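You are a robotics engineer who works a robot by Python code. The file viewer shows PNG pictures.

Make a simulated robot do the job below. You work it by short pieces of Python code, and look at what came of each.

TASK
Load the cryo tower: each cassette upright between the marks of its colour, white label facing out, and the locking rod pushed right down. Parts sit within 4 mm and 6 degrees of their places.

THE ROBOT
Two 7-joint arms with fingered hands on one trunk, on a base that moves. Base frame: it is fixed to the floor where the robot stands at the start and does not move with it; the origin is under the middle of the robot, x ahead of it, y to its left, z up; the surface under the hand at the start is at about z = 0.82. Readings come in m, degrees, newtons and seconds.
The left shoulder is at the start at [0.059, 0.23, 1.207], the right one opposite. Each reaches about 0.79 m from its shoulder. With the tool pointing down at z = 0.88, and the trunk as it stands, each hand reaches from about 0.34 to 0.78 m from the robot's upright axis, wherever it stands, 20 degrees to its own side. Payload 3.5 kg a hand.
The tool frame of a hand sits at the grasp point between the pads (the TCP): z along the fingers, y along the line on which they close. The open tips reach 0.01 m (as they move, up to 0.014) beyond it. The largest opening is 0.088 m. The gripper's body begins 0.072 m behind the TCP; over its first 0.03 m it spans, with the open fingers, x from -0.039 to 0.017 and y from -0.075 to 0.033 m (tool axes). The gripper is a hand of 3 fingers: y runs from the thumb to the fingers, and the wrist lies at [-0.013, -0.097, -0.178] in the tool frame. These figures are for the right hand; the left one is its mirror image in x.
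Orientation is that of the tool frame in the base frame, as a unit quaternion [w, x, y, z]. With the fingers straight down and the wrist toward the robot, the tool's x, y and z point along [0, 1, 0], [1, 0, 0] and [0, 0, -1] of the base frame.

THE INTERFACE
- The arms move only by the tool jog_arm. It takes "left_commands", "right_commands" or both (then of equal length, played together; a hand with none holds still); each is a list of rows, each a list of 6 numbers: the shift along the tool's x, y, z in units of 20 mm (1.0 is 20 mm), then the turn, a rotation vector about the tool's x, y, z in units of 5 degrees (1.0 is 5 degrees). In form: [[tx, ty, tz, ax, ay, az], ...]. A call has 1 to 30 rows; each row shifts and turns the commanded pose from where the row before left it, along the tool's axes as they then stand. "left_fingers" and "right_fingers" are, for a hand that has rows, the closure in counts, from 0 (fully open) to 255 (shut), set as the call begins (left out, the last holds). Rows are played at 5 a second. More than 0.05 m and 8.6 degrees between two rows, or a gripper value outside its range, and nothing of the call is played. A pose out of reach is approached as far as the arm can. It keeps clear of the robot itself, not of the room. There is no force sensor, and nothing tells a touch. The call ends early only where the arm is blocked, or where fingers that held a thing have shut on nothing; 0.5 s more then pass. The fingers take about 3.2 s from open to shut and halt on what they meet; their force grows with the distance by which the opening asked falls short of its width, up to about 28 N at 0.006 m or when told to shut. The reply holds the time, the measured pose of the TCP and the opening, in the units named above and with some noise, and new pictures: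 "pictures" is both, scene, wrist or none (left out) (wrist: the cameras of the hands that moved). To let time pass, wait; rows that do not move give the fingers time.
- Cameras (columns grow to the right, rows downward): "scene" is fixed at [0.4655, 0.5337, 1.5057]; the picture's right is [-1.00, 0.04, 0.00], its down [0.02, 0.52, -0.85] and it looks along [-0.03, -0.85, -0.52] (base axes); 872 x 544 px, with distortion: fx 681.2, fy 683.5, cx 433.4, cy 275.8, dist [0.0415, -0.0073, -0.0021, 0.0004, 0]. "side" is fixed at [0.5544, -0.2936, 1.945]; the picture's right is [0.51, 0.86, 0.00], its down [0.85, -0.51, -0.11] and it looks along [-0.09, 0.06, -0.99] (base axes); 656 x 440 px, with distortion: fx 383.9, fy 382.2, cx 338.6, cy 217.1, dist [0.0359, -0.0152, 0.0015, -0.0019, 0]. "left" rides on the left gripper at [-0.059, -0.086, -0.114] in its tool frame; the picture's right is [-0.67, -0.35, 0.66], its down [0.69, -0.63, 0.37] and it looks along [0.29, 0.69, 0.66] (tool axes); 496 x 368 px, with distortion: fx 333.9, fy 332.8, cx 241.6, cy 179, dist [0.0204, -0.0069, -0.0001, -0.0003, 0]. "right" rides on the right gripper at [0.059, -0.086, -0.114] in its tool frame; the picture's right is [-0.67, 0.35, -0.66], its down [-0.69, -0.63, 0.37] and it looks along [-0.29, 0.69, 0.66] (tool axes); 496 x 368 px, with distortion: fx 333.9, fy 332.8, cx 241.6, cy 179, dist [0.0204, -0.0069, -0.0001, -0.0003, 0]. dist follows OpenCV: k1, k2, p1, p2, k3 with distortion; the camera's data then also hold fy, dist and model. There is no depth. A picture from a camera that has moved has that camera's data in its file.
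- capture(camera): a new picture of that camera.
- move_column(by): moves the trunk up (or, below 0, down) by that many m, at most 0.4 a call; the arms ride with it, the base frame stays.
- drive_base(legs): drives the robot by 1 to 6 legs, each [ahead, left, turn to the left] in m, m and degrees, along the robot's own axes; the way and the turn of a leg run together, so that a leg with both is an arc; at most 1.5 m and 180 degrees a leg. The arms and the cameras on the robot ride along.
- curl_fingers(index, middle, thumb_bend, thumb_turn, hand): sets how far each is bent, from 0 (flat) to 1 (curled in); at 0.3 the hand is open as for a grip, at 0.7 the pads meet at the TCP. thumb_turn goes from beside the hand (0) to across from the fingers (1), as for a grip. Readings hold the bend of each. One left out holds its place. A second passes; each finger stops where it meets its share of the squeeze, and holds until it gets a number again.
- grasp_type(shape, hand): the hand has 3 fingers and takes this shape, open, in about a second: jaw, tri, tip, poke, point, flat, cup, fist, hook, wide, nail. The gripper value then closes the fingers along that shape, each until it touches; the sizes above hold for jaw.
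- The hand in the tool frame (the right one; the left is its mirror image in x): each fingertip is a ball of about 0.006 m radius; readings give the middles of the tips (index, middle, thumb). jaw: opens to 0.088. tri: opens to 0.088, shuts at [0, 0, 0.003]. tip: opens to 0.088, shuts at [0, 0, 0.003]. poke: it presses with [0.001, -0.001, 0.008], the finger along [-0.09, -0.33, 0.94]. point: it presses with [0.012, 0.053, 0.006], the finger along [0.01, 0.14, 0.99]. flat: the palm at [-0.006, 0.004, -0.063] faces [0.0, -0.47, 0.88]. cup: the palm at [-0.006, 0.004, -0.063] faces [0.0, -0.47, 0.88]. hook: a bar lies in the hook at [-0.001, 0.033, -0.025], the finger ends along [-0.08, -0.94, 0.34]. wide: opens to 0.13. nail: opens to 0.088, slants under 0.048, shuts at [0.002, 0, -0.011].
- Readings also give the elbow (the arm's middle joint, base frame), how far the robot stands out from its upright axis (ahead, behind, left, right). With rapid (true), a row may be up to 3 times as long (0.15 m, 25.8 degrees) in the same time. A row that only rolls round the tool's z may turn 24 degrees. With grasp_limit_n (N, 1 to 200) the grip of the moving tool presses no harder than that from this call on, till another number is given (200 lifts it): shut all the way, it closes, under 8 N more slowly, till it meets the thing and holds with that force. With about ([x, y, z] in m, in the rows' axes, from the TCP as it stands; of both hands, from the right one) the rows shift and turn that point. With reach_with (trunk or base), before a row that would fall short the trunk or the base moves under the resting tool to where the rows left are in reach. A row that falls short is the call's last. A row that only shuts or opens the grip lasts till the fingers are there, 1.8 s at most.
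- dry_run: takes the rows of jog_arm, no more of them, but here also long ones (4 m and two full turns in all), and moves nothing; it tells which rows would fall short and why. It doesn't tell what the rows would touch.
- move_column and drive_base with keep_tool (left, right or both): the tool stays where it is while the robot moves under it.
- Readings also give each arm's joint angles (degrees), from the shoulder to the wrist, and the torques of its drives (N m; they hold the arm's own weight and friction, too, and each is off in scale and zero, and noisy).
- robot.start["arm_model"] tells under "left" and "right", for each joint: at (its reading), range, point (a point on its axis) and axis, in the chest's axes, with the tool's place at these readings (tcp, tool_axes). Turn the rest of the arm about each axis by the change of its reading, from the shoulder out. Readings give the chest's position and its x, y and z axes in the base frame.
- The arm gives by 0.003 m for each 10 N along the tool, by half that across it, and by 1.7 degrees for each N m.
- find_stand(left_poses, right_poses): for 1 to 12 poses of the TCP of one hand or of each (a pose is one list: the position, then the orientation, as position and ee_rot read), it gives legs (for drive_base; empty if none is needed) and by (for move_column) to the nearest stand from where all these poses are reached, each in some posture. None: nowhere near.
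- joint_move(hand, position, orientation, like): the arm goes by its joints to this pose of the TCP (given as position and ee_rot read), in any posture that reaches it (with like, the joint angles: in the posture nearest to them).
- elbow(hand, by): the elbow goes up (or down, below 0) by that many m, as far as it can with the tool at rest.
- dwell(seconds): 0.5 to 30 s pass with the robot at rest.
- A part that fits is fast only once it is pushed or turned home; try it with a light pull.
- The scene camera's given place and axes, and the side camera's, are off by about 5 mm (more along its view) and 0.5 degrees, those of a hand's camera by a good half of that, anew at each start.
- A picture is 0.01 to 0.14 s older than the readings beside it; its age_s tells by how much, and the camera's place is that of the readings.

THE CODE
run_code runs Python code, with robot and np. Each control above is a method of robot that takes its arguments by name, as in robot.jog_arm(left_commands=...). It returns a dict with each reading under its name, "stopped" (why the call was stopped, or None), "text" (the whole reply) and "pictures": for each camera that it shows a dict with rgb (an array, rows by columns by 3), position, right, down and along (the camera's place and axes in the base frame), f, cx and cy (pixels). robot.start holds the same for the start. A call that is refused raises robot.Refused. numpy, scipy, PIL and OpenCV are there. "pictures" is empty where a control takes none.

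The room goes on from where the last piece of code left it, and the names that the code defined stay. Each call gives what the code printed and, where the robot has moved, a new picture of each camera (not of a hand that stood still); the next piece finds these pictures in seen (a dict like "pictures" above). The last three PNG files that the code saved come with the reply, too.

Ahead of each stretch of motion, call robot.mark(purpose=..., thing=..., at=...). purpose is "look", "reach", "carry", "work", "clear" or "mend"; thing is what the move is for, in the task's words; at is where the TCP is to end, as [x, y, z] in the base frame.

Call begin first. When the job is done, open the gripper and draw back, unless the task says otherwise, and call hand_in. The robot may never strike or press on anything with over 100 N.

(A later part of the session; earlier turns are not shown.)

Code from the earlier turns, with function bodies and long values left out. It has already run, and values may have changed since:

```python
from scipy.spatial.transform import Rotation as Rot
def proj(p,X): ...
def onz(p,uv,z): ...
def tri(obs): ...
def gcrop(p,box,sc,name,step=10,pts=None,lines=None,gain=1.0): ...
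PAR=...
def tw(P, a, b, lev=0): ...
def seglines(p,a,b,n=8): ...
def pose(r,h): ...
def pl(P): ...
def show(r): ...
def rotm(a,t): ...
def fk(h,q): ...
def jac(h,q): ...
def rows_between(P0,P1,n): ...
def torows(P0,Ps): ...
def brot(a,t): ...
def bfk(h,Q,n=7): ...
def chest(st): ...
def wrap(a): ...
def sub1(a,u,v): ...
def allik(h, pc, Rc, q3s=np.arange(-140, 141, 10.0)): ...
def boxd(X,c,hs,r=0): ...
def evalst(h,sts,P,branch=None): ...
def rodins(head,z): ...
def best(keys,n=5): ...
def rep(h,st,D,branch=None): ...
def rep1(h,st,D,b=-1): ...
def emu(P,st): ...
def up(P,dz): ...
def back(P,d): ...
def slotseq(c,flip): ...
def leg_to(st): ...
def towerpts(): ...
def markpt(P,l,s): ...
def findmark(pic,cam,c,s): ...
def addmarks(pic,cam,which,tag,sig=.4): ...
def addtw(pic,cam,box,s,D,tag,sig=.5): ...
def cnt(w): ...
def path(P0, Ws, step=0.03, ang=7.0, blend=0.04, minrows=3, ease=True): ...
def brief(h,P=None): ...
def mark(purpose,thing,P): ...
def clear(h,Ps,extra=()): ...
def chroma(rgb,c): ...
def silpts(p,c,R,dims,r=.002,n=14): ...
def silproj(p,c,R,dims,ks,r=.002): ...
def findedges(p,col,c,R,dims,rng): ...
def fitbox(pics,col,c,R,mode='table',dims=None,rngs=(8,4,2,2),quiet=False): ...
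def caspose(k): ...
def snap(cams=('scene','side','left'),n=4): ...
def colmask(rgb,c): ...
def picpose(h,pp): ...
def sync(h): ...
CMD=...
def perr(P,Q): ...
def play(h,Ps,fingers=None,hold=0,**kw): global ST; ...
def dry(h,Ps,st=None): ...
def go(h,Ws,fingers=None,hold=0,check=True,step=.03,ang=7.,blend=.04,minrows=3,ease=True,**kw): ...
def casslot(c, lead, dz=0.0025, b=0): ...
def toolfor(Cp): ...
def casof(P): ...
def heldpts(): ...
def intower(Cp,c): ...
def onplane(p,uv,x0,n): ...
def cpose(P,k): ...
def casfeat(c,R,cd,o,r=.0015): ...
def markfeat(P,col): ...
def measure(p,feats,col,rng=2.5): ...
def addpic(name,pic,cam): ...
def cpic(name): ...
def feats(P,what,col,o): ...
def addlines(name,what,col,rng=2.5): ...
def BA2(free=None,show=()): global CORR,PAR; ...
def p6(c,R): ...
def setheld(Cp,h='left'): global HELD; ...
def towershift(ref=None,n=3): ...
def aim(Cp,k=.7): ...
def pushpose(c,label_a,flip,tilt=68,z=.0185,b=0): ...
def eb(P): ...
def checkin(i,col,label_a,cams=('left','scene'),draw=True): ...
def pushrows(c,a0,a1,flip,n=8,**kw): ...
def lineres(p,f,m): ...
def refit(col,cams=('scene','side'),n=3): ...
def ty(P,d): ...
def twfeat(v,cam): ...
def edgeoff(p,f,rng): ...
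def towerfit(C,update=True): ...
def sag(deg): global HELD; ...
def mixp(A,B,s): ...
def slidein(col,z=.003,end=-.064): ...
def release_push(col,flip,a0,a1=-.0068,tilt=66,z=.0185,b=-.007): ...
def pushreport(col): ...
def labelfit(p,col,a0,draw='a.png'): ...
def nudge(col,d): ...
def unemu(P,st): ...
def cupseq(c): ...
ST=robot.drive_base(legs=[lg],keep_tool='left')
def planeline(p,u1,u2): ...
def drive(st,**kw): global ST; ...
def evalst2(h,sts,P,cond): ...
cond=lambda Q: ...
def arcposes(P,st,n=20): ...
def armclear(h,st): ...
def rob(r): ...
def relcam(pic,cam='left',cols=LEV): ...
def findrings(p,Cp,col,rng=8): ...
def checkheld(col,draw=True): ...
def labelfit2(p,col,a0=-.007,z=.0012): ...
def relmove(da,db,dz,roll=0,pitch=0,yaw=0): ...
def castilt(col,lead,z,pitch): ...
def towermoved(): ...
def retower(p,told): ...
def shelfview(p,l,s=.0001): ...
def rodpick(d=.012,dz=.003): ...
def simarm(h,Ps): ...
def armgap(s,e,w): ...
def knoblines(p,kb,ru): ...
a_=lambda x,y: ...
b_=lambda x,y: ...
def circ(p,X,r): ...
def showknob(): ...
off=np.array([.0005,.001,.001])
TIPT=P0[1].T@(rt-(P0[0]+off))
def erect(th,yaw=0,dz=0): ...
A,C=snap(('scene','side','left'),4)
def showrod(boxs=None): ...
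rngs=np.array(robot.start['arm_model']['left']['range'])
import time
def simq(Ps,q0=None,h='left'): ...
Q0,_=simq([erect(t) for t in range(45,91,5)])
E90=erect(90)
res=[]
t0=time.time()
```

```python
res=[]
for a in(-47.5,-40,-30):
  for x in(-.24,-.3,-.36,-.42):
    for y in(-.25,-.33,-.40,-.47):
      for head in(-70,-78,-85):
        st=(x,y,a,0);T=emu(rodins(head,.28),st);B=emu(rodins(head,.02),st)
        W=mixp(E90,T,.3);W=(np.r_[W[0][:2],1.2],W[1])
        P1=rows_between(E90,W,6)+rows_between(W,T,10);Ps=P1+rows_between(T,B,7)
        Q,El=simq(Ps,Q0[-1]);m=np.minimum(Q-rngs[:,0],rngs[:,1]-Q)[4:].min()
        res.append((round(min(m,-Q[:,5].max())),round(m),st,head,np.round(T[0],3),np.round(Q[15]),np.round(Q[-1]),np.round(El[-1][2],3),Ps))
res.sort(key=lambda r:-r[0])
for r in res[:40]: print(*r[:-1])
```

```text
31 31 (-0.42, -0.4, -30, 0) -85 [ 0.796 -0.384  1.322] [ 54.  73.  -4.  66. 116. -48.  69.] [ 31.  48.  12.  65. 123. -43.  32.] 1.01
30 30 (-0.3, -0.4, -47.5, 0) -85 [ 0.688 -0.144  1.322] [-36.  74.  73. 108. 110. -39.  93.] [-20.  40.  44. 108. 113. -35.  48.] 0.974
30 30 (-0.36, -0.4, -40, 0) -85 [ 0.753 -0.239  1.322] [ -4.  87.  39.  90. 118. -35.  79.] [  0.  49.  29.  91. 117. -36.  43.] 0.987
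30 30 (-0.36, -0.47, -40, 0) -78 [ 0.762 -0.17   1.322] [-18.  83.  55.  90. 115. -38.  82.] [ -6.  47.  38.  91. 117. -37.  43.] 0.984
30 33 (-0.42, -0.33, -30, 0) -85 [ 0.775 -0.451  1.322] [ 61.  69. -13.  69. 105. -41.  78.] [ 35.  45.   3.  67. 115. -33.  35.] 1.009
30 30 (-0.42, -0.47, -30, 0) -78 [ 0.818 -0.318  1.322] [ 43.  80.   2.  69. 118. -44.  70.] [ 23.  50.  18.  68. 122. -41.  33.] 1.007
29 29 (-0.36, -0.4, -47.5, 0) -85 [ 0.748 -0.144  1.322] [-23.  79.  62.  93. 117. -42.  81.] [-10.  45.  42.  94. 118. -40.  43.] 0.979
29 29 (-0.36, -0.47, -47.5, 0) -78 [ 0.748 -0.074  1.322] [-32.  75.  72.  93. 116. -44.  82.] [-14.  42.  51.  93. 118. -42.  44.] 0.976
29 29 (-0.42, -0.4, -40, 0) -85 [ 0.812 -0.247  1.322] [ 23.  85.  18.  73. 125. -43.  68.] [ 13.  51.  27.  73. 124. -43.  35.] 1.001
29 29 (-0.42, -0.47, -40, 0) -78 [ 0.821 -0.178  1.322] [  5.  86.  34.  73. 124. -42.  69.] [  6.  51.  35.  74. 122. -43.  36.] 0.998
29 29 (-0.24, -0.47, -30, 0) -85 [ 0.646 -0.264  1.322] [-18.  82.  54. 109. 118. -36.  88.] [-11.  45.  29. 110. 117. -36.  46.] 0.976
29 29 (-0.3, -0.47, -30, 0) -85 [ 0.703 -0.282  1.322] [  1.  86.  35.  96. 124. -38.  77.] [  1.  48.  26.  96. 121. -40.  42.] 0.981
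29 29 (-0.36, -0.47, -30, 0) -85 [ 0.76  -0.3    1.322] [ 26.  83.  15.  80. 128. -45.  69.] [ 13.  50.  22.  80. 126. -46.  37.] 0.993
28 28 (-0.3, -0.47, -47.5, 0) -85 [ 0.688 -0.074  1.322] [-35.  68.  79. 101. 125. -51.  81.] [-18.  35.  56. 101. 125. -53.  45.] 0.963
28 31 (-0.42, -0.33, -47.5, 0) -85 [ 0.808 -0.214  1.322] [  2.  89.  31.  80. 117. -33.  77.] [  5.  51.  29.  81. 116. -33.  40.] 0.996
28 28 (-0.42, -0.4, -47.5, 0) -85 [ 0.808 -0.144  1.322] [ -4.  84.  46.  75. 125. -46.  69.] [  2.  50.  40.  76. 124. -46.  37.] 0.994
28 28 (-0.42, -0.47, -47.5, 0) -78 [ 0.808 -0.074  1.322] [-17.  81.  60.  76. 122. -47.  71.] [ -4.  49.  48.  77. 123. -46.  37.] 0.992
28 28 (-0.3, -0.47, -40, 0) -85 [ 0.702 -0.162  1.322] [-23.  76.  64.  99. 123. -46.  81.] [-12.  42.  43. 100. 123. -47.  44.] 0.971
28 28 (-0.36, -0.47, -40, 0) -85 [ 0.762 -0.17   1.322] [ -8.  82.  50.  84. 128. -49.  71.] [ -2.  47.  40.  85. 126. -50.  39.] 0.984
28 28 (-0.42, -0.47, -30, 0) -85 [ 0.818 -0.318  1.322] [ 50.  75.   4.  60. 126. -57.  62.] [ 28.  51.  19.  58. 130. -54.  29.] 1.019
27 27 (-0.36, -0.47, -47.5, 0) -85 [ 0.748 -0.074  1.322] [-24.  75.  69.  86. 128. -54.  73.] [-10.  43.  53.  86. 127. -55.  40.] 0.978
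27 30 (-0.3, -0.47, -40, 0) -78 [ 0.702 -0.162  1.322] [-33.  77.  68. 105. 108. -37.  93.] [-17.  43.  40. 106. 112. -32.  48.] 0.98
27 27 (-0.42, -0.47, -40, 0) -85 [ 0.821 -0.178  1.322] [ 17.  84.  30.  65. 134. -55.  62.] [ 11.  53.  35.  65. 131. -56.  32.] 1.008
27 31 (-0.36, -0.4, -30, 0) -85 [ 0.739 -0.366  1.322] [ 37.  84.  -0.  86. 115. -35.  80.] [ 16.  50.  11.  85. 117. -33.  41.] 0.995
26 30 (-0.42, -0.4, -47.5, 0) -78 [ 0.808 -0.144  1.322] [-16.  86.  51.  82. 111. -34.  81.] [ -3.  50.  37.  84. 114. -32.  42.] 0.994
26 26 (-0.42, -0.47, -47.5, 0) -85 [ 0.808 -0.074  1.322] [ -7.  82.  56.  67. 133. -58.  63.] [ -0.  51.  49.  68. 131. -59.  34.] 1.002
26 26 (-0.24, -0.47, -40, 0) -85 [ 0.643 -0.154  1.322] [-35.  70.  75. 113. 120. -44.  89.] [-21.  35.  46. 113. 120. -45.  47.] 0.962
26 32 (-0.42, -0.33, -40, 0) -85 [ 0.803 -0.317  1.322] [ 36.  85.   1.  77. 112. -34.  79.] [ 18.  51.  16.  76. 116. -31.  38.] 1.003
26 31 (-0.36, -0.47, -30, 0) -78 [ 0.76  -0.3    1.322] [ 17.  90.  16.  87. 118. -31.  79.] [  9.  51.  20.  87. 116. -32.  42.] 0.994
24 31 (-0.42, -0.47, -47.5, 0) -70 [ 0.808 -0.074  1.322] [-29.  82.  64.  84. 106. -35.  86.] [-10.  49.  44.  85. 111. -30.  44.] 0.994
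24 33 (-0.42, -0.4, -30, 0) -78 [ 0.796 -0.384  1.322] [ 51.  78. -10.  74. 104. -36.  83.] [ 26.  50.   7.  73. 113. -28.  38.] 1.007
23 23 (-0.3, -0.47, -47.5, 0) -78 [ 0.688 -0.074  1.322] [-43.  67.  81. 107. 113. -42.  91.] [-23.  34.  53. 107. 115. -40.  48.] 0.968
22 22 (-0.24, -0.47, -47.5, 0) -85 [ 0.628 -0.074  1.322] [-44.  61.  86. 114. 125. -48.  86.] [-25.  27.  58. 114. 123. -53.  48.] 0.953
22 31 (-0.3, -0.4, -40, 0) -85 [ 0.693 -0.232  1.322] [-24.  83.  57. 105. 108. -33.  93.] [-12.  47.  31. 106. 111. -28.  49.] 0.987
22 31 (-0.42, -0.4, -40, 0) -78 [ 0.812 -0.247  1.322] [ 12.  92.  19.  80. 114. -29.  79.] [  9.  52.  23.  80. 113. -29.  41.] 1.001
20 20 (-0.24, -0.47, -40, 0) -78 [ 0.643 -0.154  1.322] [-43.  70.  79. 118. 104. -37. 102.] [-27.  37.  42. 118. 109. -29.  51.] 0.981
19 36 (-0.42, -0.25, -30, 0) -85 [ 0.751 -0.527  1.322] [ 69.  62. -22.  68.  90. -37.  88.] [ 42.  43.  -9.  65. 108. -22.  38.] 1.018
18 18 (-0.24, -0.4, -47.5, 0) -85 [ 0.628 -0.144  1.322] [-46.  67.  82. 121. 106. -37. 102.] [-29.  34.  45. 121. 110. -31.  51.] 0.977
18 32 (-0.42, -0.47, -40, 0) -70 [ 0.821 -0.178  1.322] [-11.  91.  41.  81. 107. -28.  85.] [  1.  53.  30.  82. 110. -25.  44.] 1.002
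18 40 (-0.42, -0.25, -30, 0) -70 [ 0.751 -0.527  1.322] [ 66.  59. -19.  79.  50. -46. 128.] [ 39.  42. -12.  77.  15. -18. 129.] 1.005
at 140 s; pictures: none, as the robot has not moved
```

```python
for uv in((630,130),(600,90),(670,130),(822,305),(850,335),(470,86),(185,248)): print(uv,onz(C['scene'],uv,0))
for uv in((0,82),(85,42)): print(uv,onz(C['side'],uv,0))
HEAD=-82;STN=(-.36,-.41,-47.5,0)
T=emu(rodins(HEAD,.278),STN);B=emu(rodins(HEAD,.02),STN)
Ws=[erect(t,0,.001+.0005*max(0,t-50)+.0006*max(0,t-70)) for t in(45,50,55,60,65,70,75,80)]
W=mixp(E90,T,.15);W=(np.r_[W[0][:2],1.14],W[1])
Ps=path(CMD['left'],Ws+[W,T],step=.026,ang=5.,blend=[.01]*8+[.08]);print(len(Ps))
for P in Ps: print(P[0],P[0]+off+P[1]@TIPT,np.round(np.degrees(np.arcsin(-P[1][2,0])),1))
print(dry('left',Ps))
Pd=Ps[1::2]+[T]+rows_between(T,B,8);print(robot.dry_run(left_commands=torows(CMD['left'],Pd))['text'][:600])
Q,El=simq(Pd);print(np.round(Q[::2]))
print(clear('left',Ps))
```

```text
(630, 130) [-0.9793 -3.7014  0.    ]
(600, 90) [-1.0023 -4.59    0.    ]
(670, 130) [-1.2359 -3.6892  0.    ]
(822, 305) [-1.1557 -1.6619  0.    ]
(850, 335) [-1.1538 -1.4638  0.    ]
(470, 86) [-0.0248 -4.7342  0.    ]
(185, 248) [ 1.4782 -2.209   0.    ]
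(0, 82) [-1.1519 -1.3371  0.    ]
(85, 42) [-1.1265 -0.8598 -0.    ]
20
[ 0.7713 -0.3519  0.9844] [ 0.8063 -0.1811  0.8249] 42.0
[ 0.7735 -0.3406  0.9961] [ 0.8063 -0.1811  0.8249] 46.0
[ 0.7765 -0.3253  1.01  ] [ 0.8063 -0.1811  0.8255] 51.0
[ 0.7798 -0.3089  1.0245] [ 0.8063 -0.1811  0.8279] 56.0
[ 0.7832 -0.2916  1.0375] [ 0.8063 -0.1812  0.8304] 61.0
[ 0.7868 -0.2735  1.0489] [ 0.8063 -0.1812  0.8329] 66.0
[ 0.7905 -0.2546  1.0593] [ 0.8063 -0.1812  0.836 ] 70.9
[ 0.7944 -0.2352  1.0703] [ 0.8063 -0.1812  0.8414] 75.9
[ 0.7974 -0.2156  1.0831] [ 0.8055 -0.1806  0.8505] 80.7
[ 0.7973 -0.1997  1.1037] [ 0.8025 -0.1783  0.8694] 84.1
[ 0.796  -0.1854  1.1253] [ 0.7991 -0.1756  0.8903] 87.0
[ 0.7923 -0.1749  1.1487] [ 0.7942 -0.1716  0.9135] 88.6
[ 0.7873 -0.1668  1.1728] [ 0.7886 -0.1671  0.9376] 89.5
[ 0.7813 -0.1602  1.1972] [ 0.7826 -0.1621  0.962 ] 89.9
code93:9: RuntimeWarning: invalid value encountered in arcsin
  for P in Ps: print(P[0],P[0]+off+P[1]@TIPT,np.round(np.degrees(np.arcsin(-P[1][2,0])),1))
[ 0.7748 -0.1546  1.2217] [ 0.7762 -0.1569  0.9865] nan
[ 0.7682 -0.1494  1.2462] [ 0.7697 -0.1517  1.0111] nan
[ 0.7615 -0.1442  1.2708] [ 0.7631 -0.1464  1.0356] nan
[ 0.7549 -0.1389  1.2953] [ 0.7566 -0.1411  1.0601] nan
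[ 0.7505 -0.1355  1.3117] [ 0.7523 -0.1376  1.0765] nan
[ 0.7483 -0.1337  1.3198] [ 0.7501 -0.1358  1.0847] nan
every row is in reach
every row is in reach
left fingertips at the last pose, as now bent (base frame): [[0.76, -0.136, 1.066], [0.761, -0.134, 1.051], [0.735, -0.138, 1.06]]
[[ 24.  65.  -1.  82.  86. -54.  64.]
 [ 13.  64.  16.  77. 114. -52.  45.]
 [  9.  61.  32.  70. 133. -60.  39.]
 [ -4.  67.  42.  83. 131. -49.  53.]
 [-25.  78.  59.  93. 118. -37.  76.]
 [-31.  80.  65.  95. 114. -36.  84.]
 [-28.  72.  57.  99. 112. -31.  76.]
 [-24.  65.  50. 100. 112. -28.  67.]
 [-18.  55.  44.  99. 113. -30.  56.]
 [-13.  46.  42.  96. 117. -34.  44.]]
{}
at 140 s; pictures: scene, side
```

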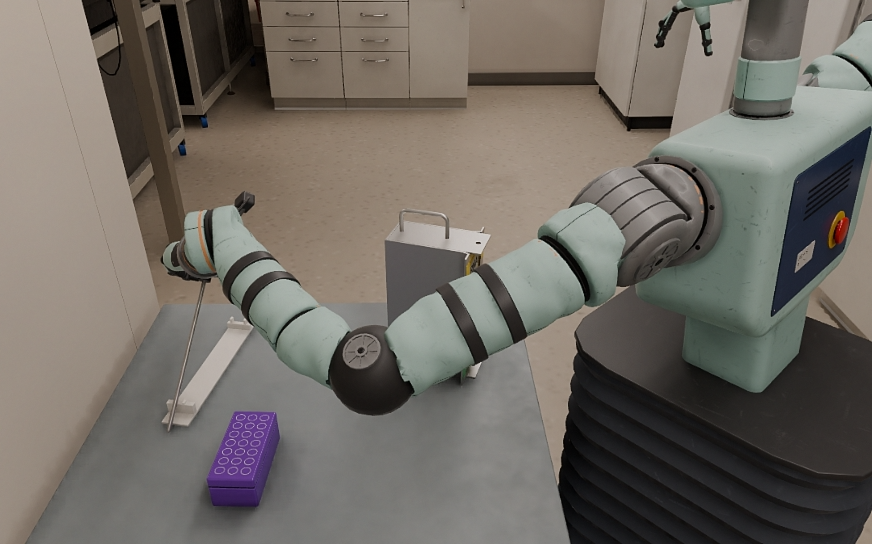

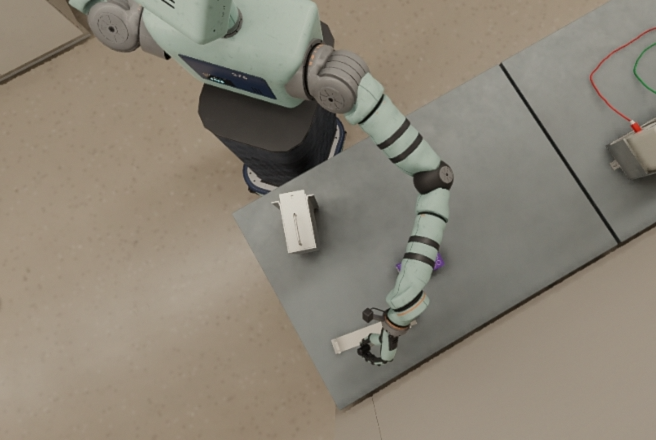

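```python
mark('carry','locking rod',rodins(HEAD,.025))
play('left',Ps)
A,C=snap(('scene','side','left'),4);showrod()
```

```text
t=144.2 stop=None p=[ 0.7504 -0.1327  1.3209] w=0.0121 q=[-22.5, 77.5, 63.1, 94.2, 110.9, -42.4, 86.3] el=[0.4173, 0.1418, 1.1487] base=[0.0205, -0.2257, -47.5] chest z=1.1774 err mm=[2.1 1.  1.1] deg=[-0.29  0.04  0.09]
  tips [[-0.0051, 0.0123, 0.0042], [0.0101, 0.0129, 0.0025], [-0.0001, -0.014, 0.0028]] bend [0.64, 0.64, 0.64, 1.0] tq [1.89, 11.92, 5.14, 2.01, 0.16, 0.78, 0.01]
sync left [ 0.752  -0.1303  1.3197] moved [ 1.6  2.4 -1.2]
  settled err [ 3.8  3.4 -0.2] mm [-0.21  0.    0.07] deg
at 144 s; pictures: scene, left, side, a.png, b.png, c.png
```

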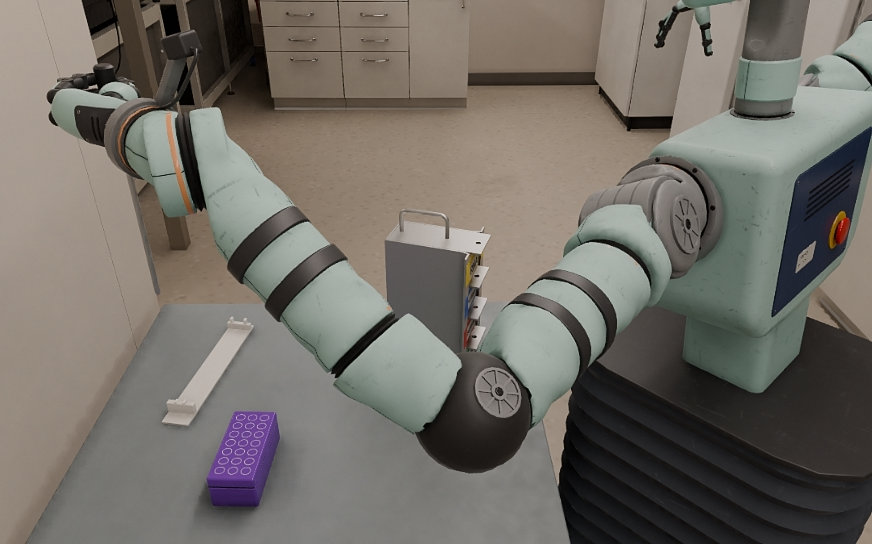

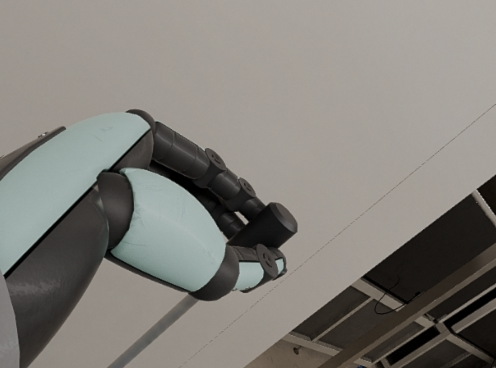

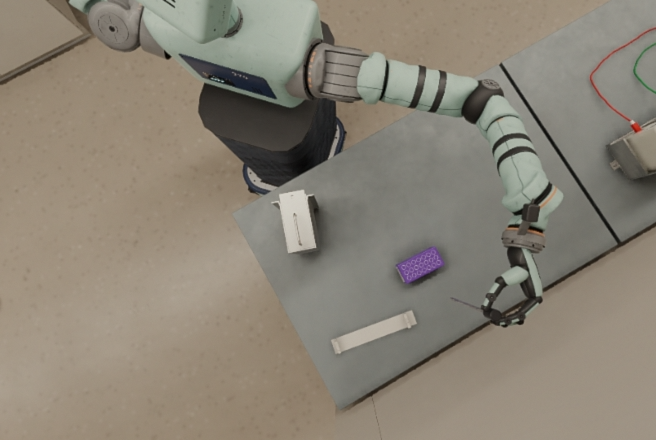

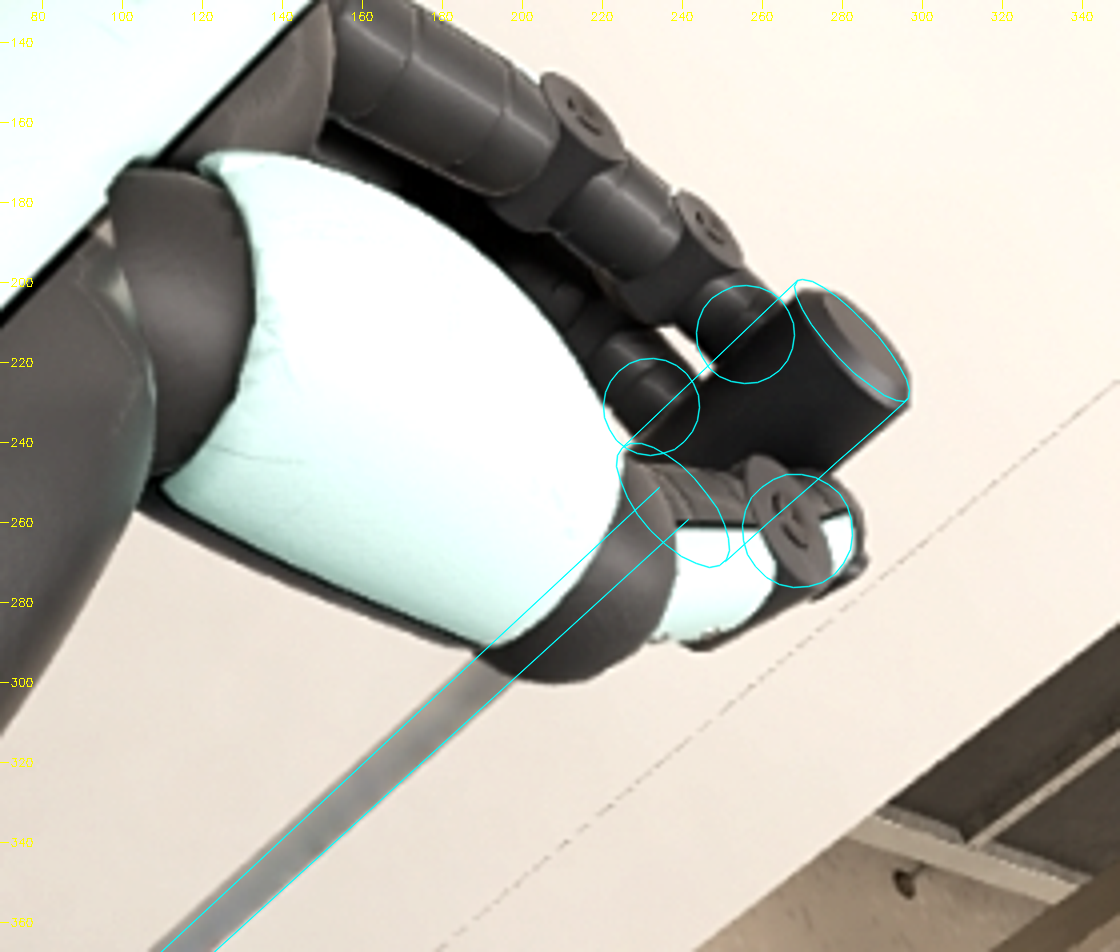

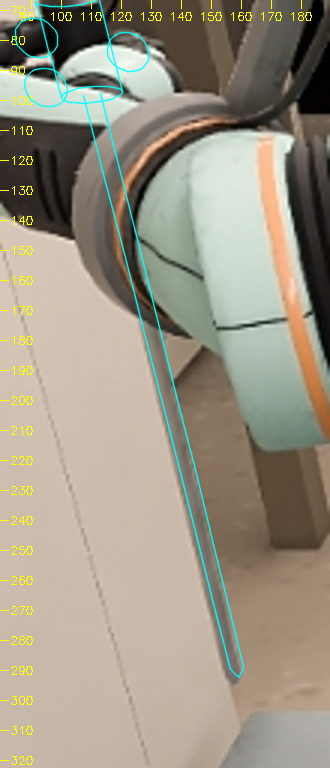

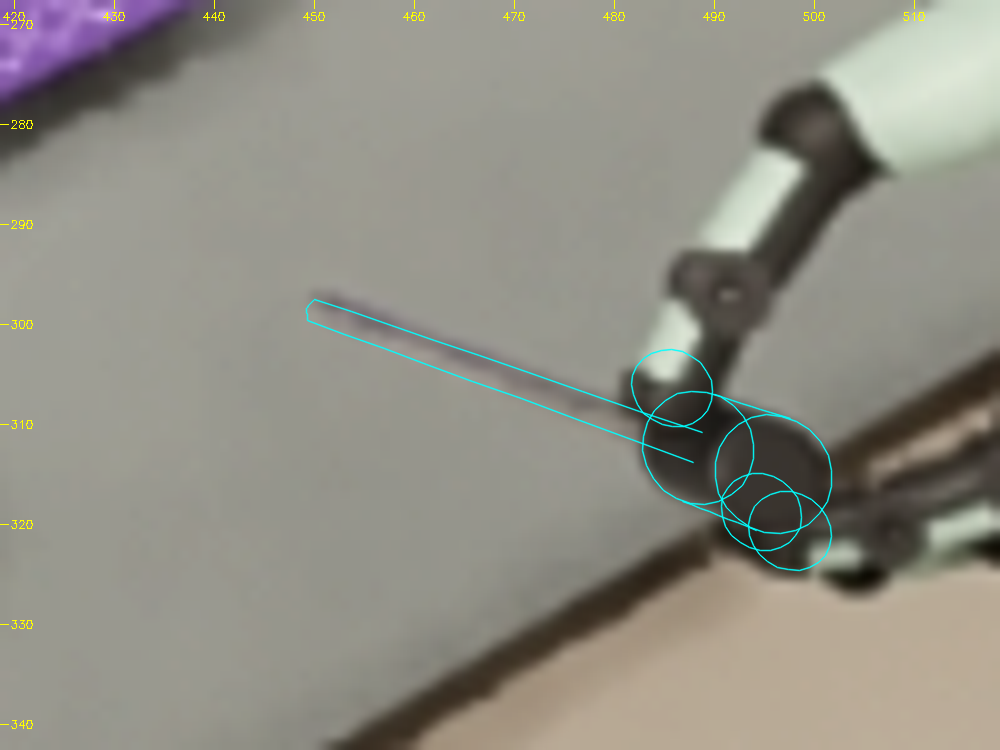

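```python
AR,CR=snap(('scene','side'),12)
H=tw(PAR,0,0);print(H)
P=pose(ST,'left');tipw=P[0]+P[1]@TIPT;print(tipw)
x,y,a=ST['robot x, y, heading'];STN=(x+H[0]-tipw[0],y+H[1]-tipw[1],a,0);print(STN,leg_to(STN))
drive(STN)
A,C=snap(('scene','side','left'),8);showrod()
```

```text
[ 0.3678 -0.318   1.0418]
[ 0.7534 -0.1343  1.0835]
(np.float64(-0.3651019580085687), np.float64(-0.4094298308310107), -47.5, 0) [-0.12504906650035183, -0.40842165922563944, 0.0]
[-0.3631, -0.4011, -48.5] None None
sync left [ 0.3675 -0.3148  1.3201] moved [2.7 0.7 1. ]
left [1.4 7.  0.2] mm [-0.32 -0.01  0.38] deg
sync right [-0.4494 -0.9597  1.2001] moved [ 1.2 -1.9 -0. ]
right [ 6.8 -1.1  2.4] mm [-0.06  0.01  0.59] deg
at 147 s; pictures: scene, right, left, side, a.png, b.png, c.png
```

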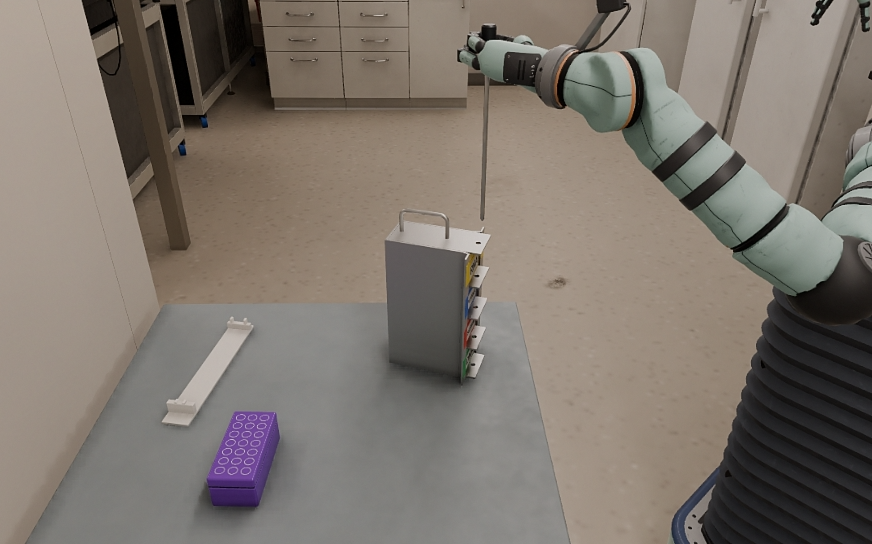

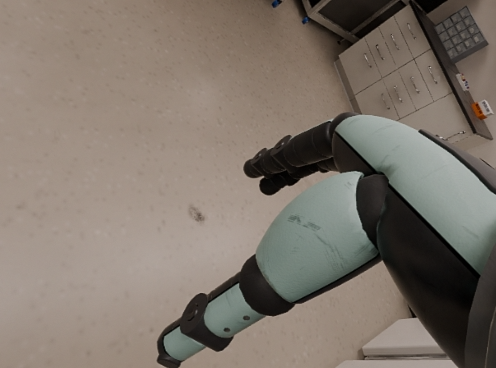

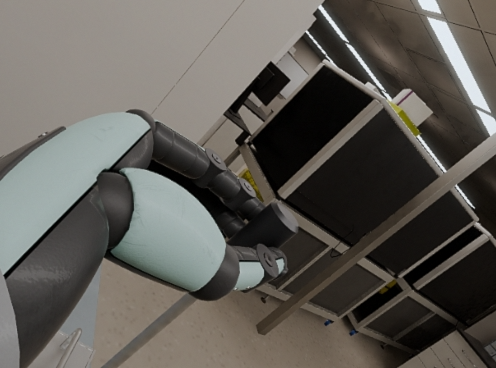

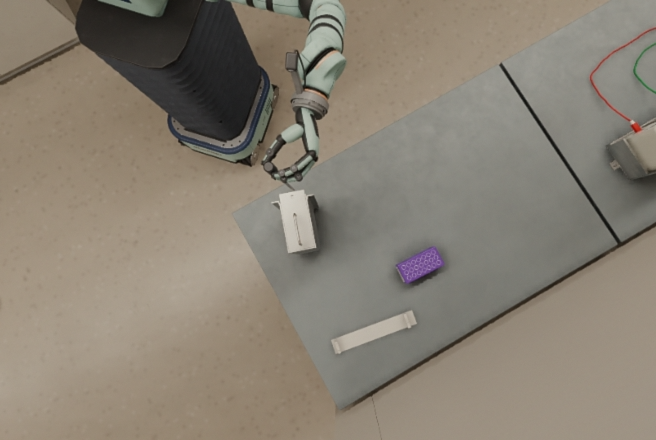

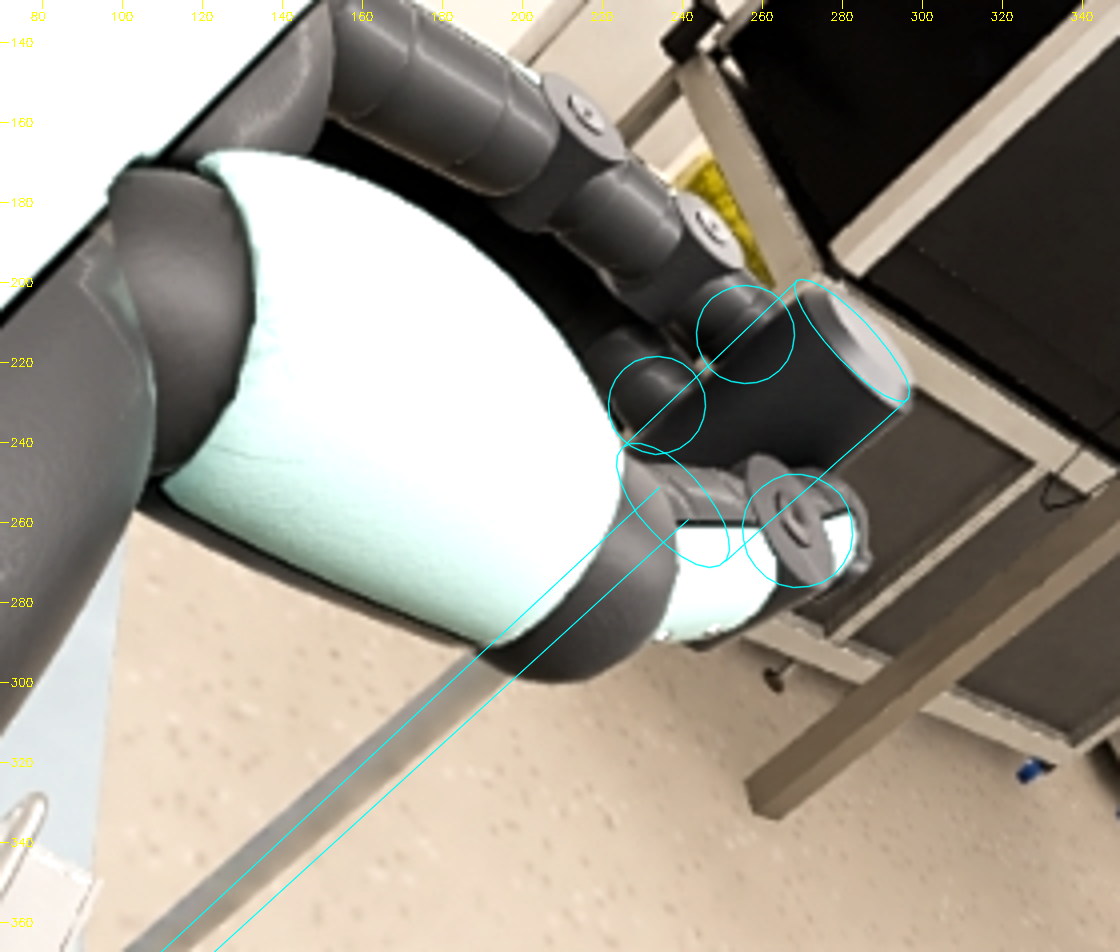

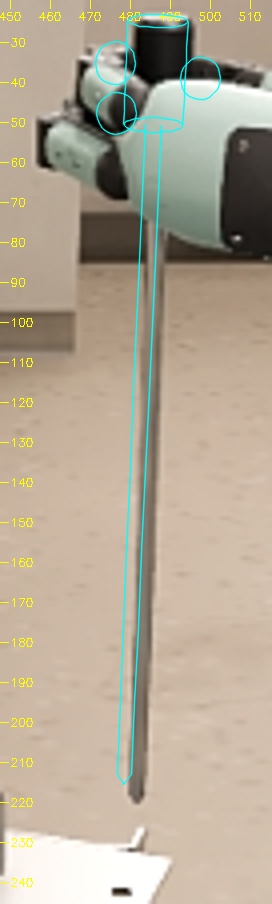

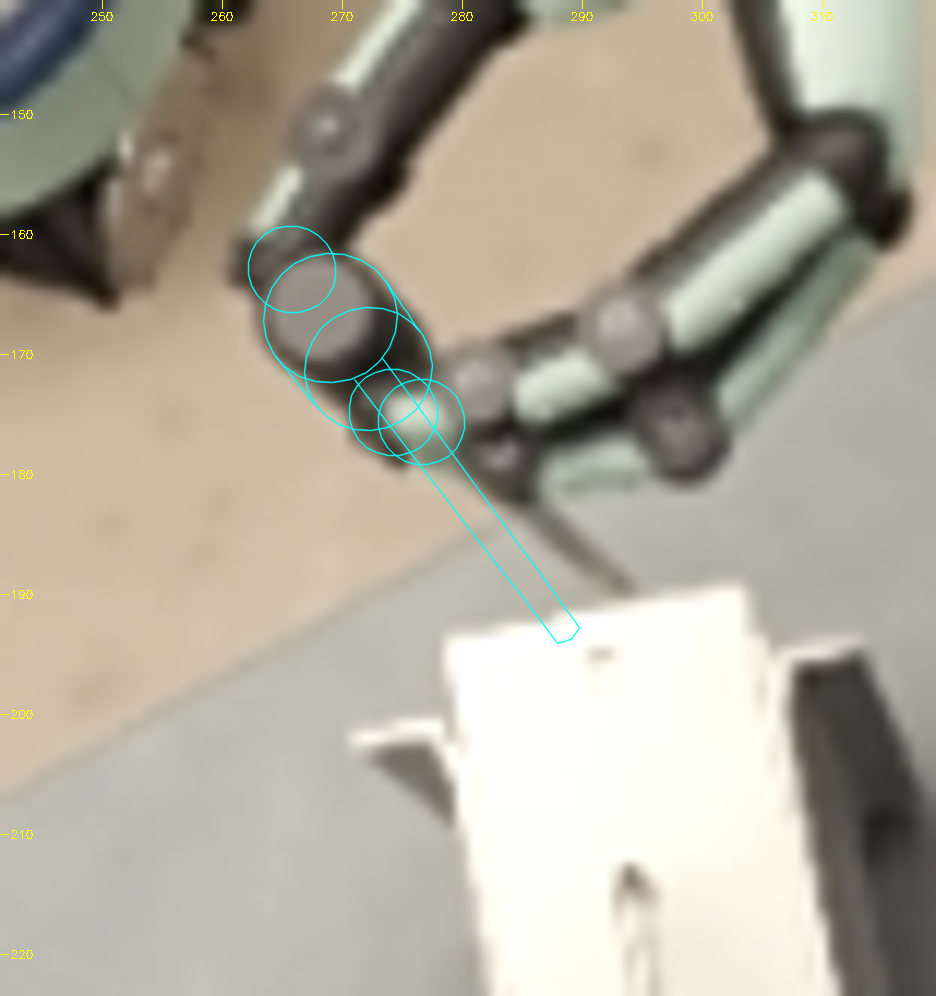

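```python
from scipy.ndimage import map_coordinates
A,C=snap(('scene','side','left'),12)
def gray(p): return p['rgb'].astype(float).mean(2)
def diffimg(c):
    a=gray(A[c]);b=gray(AR[c]);g=np.median(a/np.maximum(b,1));return (a/g-b)/np.maximum(b,30)
D={c:diffimg(c) for c in('scene','side')}
def dshow(c,box,sc,name,**kw): gcrop(np.repeat(np.clip(128+D[c]*300,0,255)[...,None],3,2),box,sc,name,5,**kw)
dshow('scene',(465,195,500,250),18,'/tmp/a.png',pts=proj(C['scene'],[H]))
dshow('side',(275,175,310,205),28,'/tmp/b.png',pts=proj(C['side'],[H]))
gcrop(C['side'],(255,150,310,205),18,'/tmp/c.png',5,pts=proj(C['side'],[H]))
print(proj(C['scene'],[H]),proj(C['side'],[H]))
def blob(p,uv,r):
    g=gray(p);u,v=int(round(uv[0])),int(round(uv[1]));w=g[v-r[1]:v+r[1]+1,u-r[0]:u+r[0]+1];bg=np.median(np.r_[w[0],w[-1],w[:,0],w[:,-1]]);d=np.clip(bg-w-3,0,None);yy,xx=np.mgrid[v-r[1]:v+r[1]+1,u-r[0]:u+r[0]+1];return np.array([(d*xx).sum(),(d*yy).sum()])/d.sum()
hs=blob(CR['scene'],proj(C['scene'],[H])[0],(5,4));hd=blob(CR['side'],proj(C['side'],[H])[0],(3,2));print(hs,hd,tri([(C['scene'],hs),(C['side'],hd)]))
print(np.round(gray(CR['side'])[191:200,287:297]))
```

```text
[[477.545  242.3401]] [[291.8079 196.4145]]
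[477.8688 242.4699] [291.4641 195.3619] (array([ 0.3663, -0.3174,  1.0422]), [0.0011, 0.0011])
[[128. 132. 135. 136. 137. 155. 175. 183. 190. 195.]
 [142. 175. 192. 202. 205. 206. 206. 207. 207. 206.]
 [204. 207. 207. 208. 208. 208. 207. 206. 206. 206.]
 [207. 206. 206. 205. 200. 199. 204. 205. 205. 205.]
 [205. 205. 205. 196. 169. 165. 192. 204. 205. 204.]
 [205. 205. 204. 198. 189. 196. 204. 206. 205. 204.]
 [205. 205. 204. 202. 198. 203. 204. 205. 204. 204.]
 [205. 205. 205. 203. 197. 200. 202. 204. 205. 204.]
 [205. 205. 204. 204. 203. 204. 204. 204. 204. 204.]]
at 147 s; pictures: a.png, b.png, c.png
```

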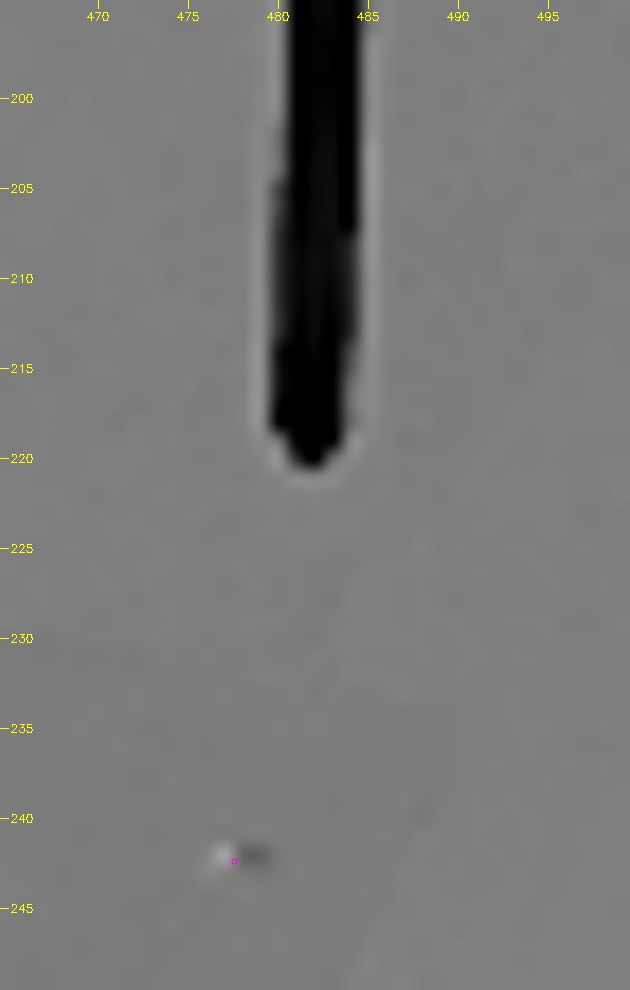

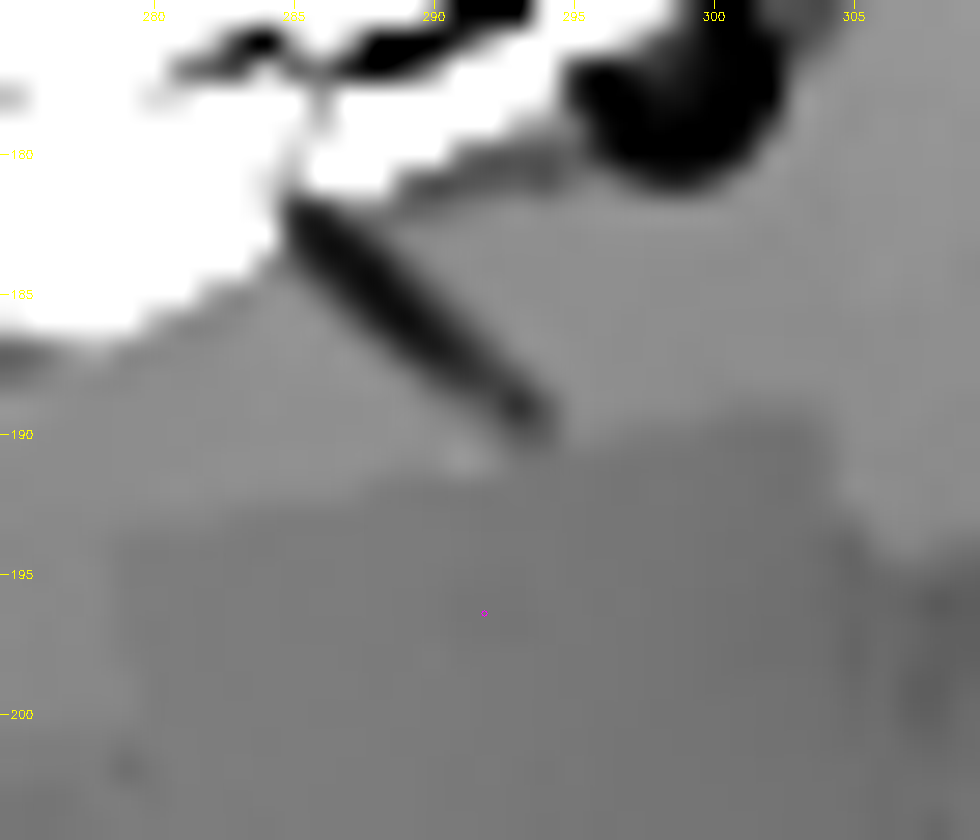

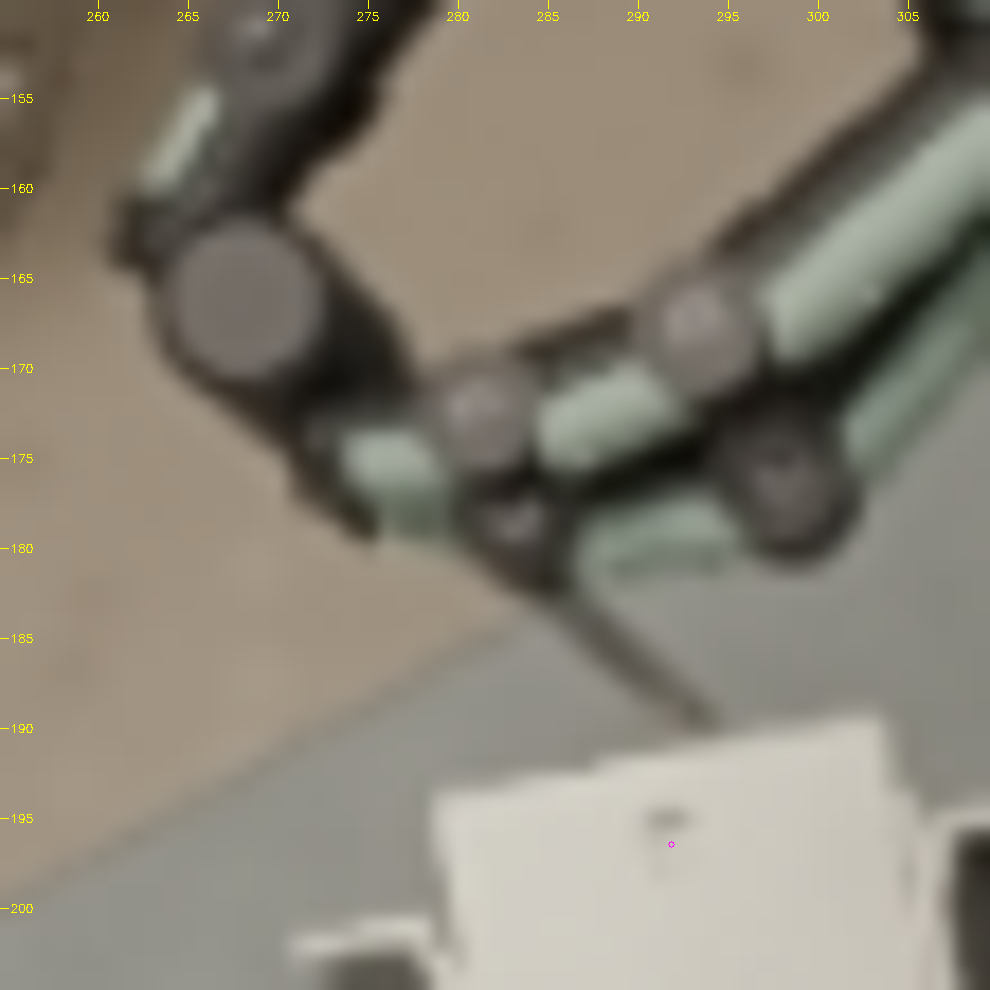

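```python
def scenecent(v0,v1,uf):
    g=gray(A['scene']);b=gray(AR['scene']);k=np.median(g/np.maximum(b,1));out=[]
    for v in range(v0,v1):
        u=int(round(uf(v)));d=np.clip(-(g[v,u-6:u+7]/k-b[v,u-6:u+7])/b[v,u-6:u+7],-1,1);d=np.clip(d/.3,0,1);d[d<.15]=0
        if d.sum()>2: out.append(((d*np.arange(u-6,u+7)).sum()/d.sum(),v))
    return np.array(out)
S=scenecent(104,214,lambda v:487-(v-80)*5.3/140);co=np.polyfit(S[:,1],S[:,0],1);print(co,np.polyval(co,[25,220.7]))
gcrop(C['scene'],(470,15,505,50),20,'/tmp/a.png',5,gain=1.8,pts=[(np.polyval(co,25),25)])
tipw,e=tri([(C['scene'],(481.7,220.7)),(C['side'],(294.1,189.8))]);print(tipw,e)
kt,e=tri([(C['scene'],(np.polyval(co,25.2),25.2)),(C['side'],(268.2,166.4))]);print(kt,e)
u=(tipw-kt);print(np.linalg.norm(u));u/=np.linalg.norm(u);print(np.degrees(u))
P=pose(ST,'left');print('tool',P[1].T@(kt-P[0]),P[1].T@(tipw-P[0]),np.degrees(P[1].T@u))
def leftline(p=None):
    p=p or A['left'];g=gray(p);out=[]
    return g
print(ST['text'])
```

```text
[ -0.0341 489.2846] [488.4321 481.7587]
[ 0.3652 -0.3048  1.0829] [0.0004, 0.0004]
[ 0.3661 -0.3184  1.3364] [0.0, 0.0]
0.25395227943800824
[ -0.2015   3.0706 -57.2131]
tool [-0.0163 -0.0019  0.0034] [ 0.2372 -0.0008 -0.0116] [57.1948  0.2278 -3.3923]
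t: 147.4
left_position: [0.3648, -0.3155, 1.3191]
left_ee_rot: [0.533, 0.466, 0.53, -0.467]
left_width: 0.0129
left_shape: jaw
left_bend: [0.64, 0.65, 0.64, 1.0]
left_fingertips: [[-0.0051, 0.0123, 0.0042], [0.0089, 0.0119, 0.0018], [-0.0001, -0.014, 0.0028]]
left_joint angles: [-22.5, 77.4, 63.1, 94.2, 111.0, -42.4, 86.2]
left_joint torques: [1.38, 12.49, 5.02, 1.61, 0.16, 0.76, 0.04]
left_elbow: [0.0368, -0.0393, 1.1447]
right_position: [-0.4506, -0.9578, 1.2001]
right_ee_rot: [-0.002, 0.935, 0.356, 0.0]
right_width: 0.0877
right_shape: jaw
right_bend: [0.3, 0.3, 0.3, 0.97]
right_fingertips: [[0.0049, 0.0489, 0.0017], [-0.0092, 0.0506, 0.003], [0.0001, -0.0501, 0.0016]]
right_joint angles: [49.6, 142.6, -39.3, 117.9, 145.7, -57.0, 20.4]
right_joint torques: [1.89, 6.52, 4.13, -3.64, 0.04, 0.26, 0.02]
right_elbow: [-0.7171, -0.6794, 1.3808]
trunk travel left (down, up): [-0.254, 0.2]
robot x, y, heading: [-0.3631, -0.4011, -48.5]
stands out: [0.438, 0.252, 0.672, 0.521]
chest position: [-0.3616, -0.4056, 1.1781]
chest axes: [[0.6611, -0.7426, -0.1077], [0.7469, 0.6649, -0.0002], [0.0718, -0.0803, 0.9942]]
at 147 s; pictures: a.png
```

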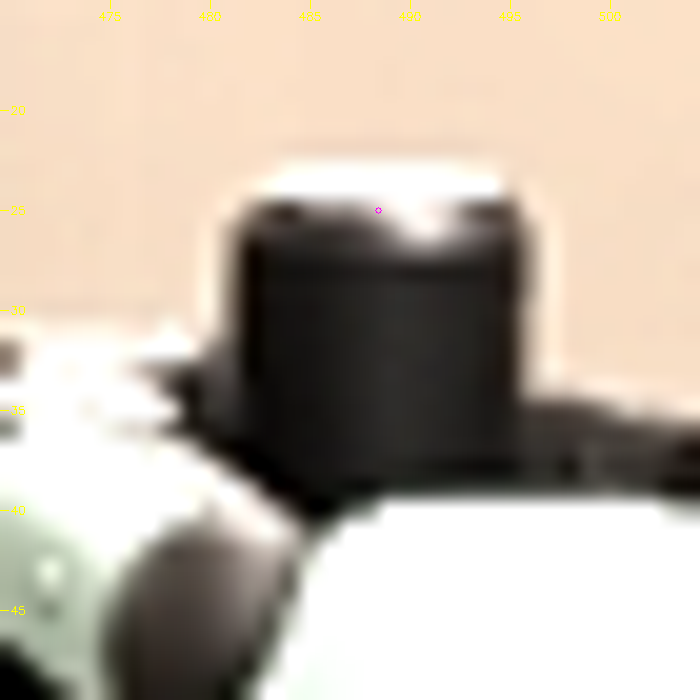

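```python
def aligned(kt,tipw,ztip,gain=1.):
    u=tipw-kt;u/=np.linalg.norm(u);rv=np.cross(u,[0,0,-1.])*gain;M=Rot.from_rotvec(rv).as_matrix()
    Pm=pose(ST,'left');tgt=H+[0,0,ztip];pm2=tgt+M@(Pm[0]-tipw)
    return CMD['left'][0]+pm2-Pm[0],M@CMD['left'][1]
G1=aligned(kt,tipw,.008);print(G1[0]-CMD['left'][0])
W=mixp(CMD['left'],G1,.85);W=(np.r_[W[0][:2],CMD['left'][0][2]-.018],W[1])
mark('carry','locking rod',rodins(HEAD,.028))
go('left',[W,G1],step=.008,ang=1.,blend=.01)
A,C=snap(('scene','side','left'),12)
D={c:diffimg(c) for c in('scene','side')}
def vline(c): return seglines(C[c],H+[0,0,.27],H)
gcrop(C['scene'],(460,215,495,255),24,'/tmp/a.png',5,pts=proj(C['scene'],[H,H+[0,0,.008]]))
gcrop(C['side'],(260,160,305,205),22,'/tmp/b.png',5,pts=proj(C['side'],[H,H+[0,0,.008],H+[0,0,.262]]),lines=vline('side'))
gcrop(C['scene'],(470,40,505,75),20,'/tmp/c.png',5,gain=1.3,pts=proj(C['scene'],[H+[0,0,.2625]]))
```

```text
[ 0.0017 -0.0005 -0.0328]
t=149.7 stop=None p=[ 0.3677 -0.3154  1.2871] w=0.0126 q=[-20.5, 72.1, 58.6, 97.0, 109.2, -37.5, 83.1] el=[0.0271, -0.0426, 1.1153] base=[-0.363, -0.4011, -48.5] chest z=1.1781 err mm=[-1.   0.7  2.3] deg=[0.3  0.02 0.19]
  tips [[-0.0051, 0.0123, 0.0042], [0.0098, 0.0116, 0.0034], [-0.0001, -0.014, 0.0028]] bend [0.64, 0.64, 0.64, 1.0] tq [1.51, 13.37, 4.93, 2.46, 0.18, 0.75, 0.05]
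sync left [ 0.3686 -0.3143  1.2873] moved [0.9 1.1 0.2]
  settled err [-0.1  1.8  2.6] mm [ 0.26 -0.02  0.15] deg
at 150 s; pictures: scene, left, side, a.png, b.png, c.png
```

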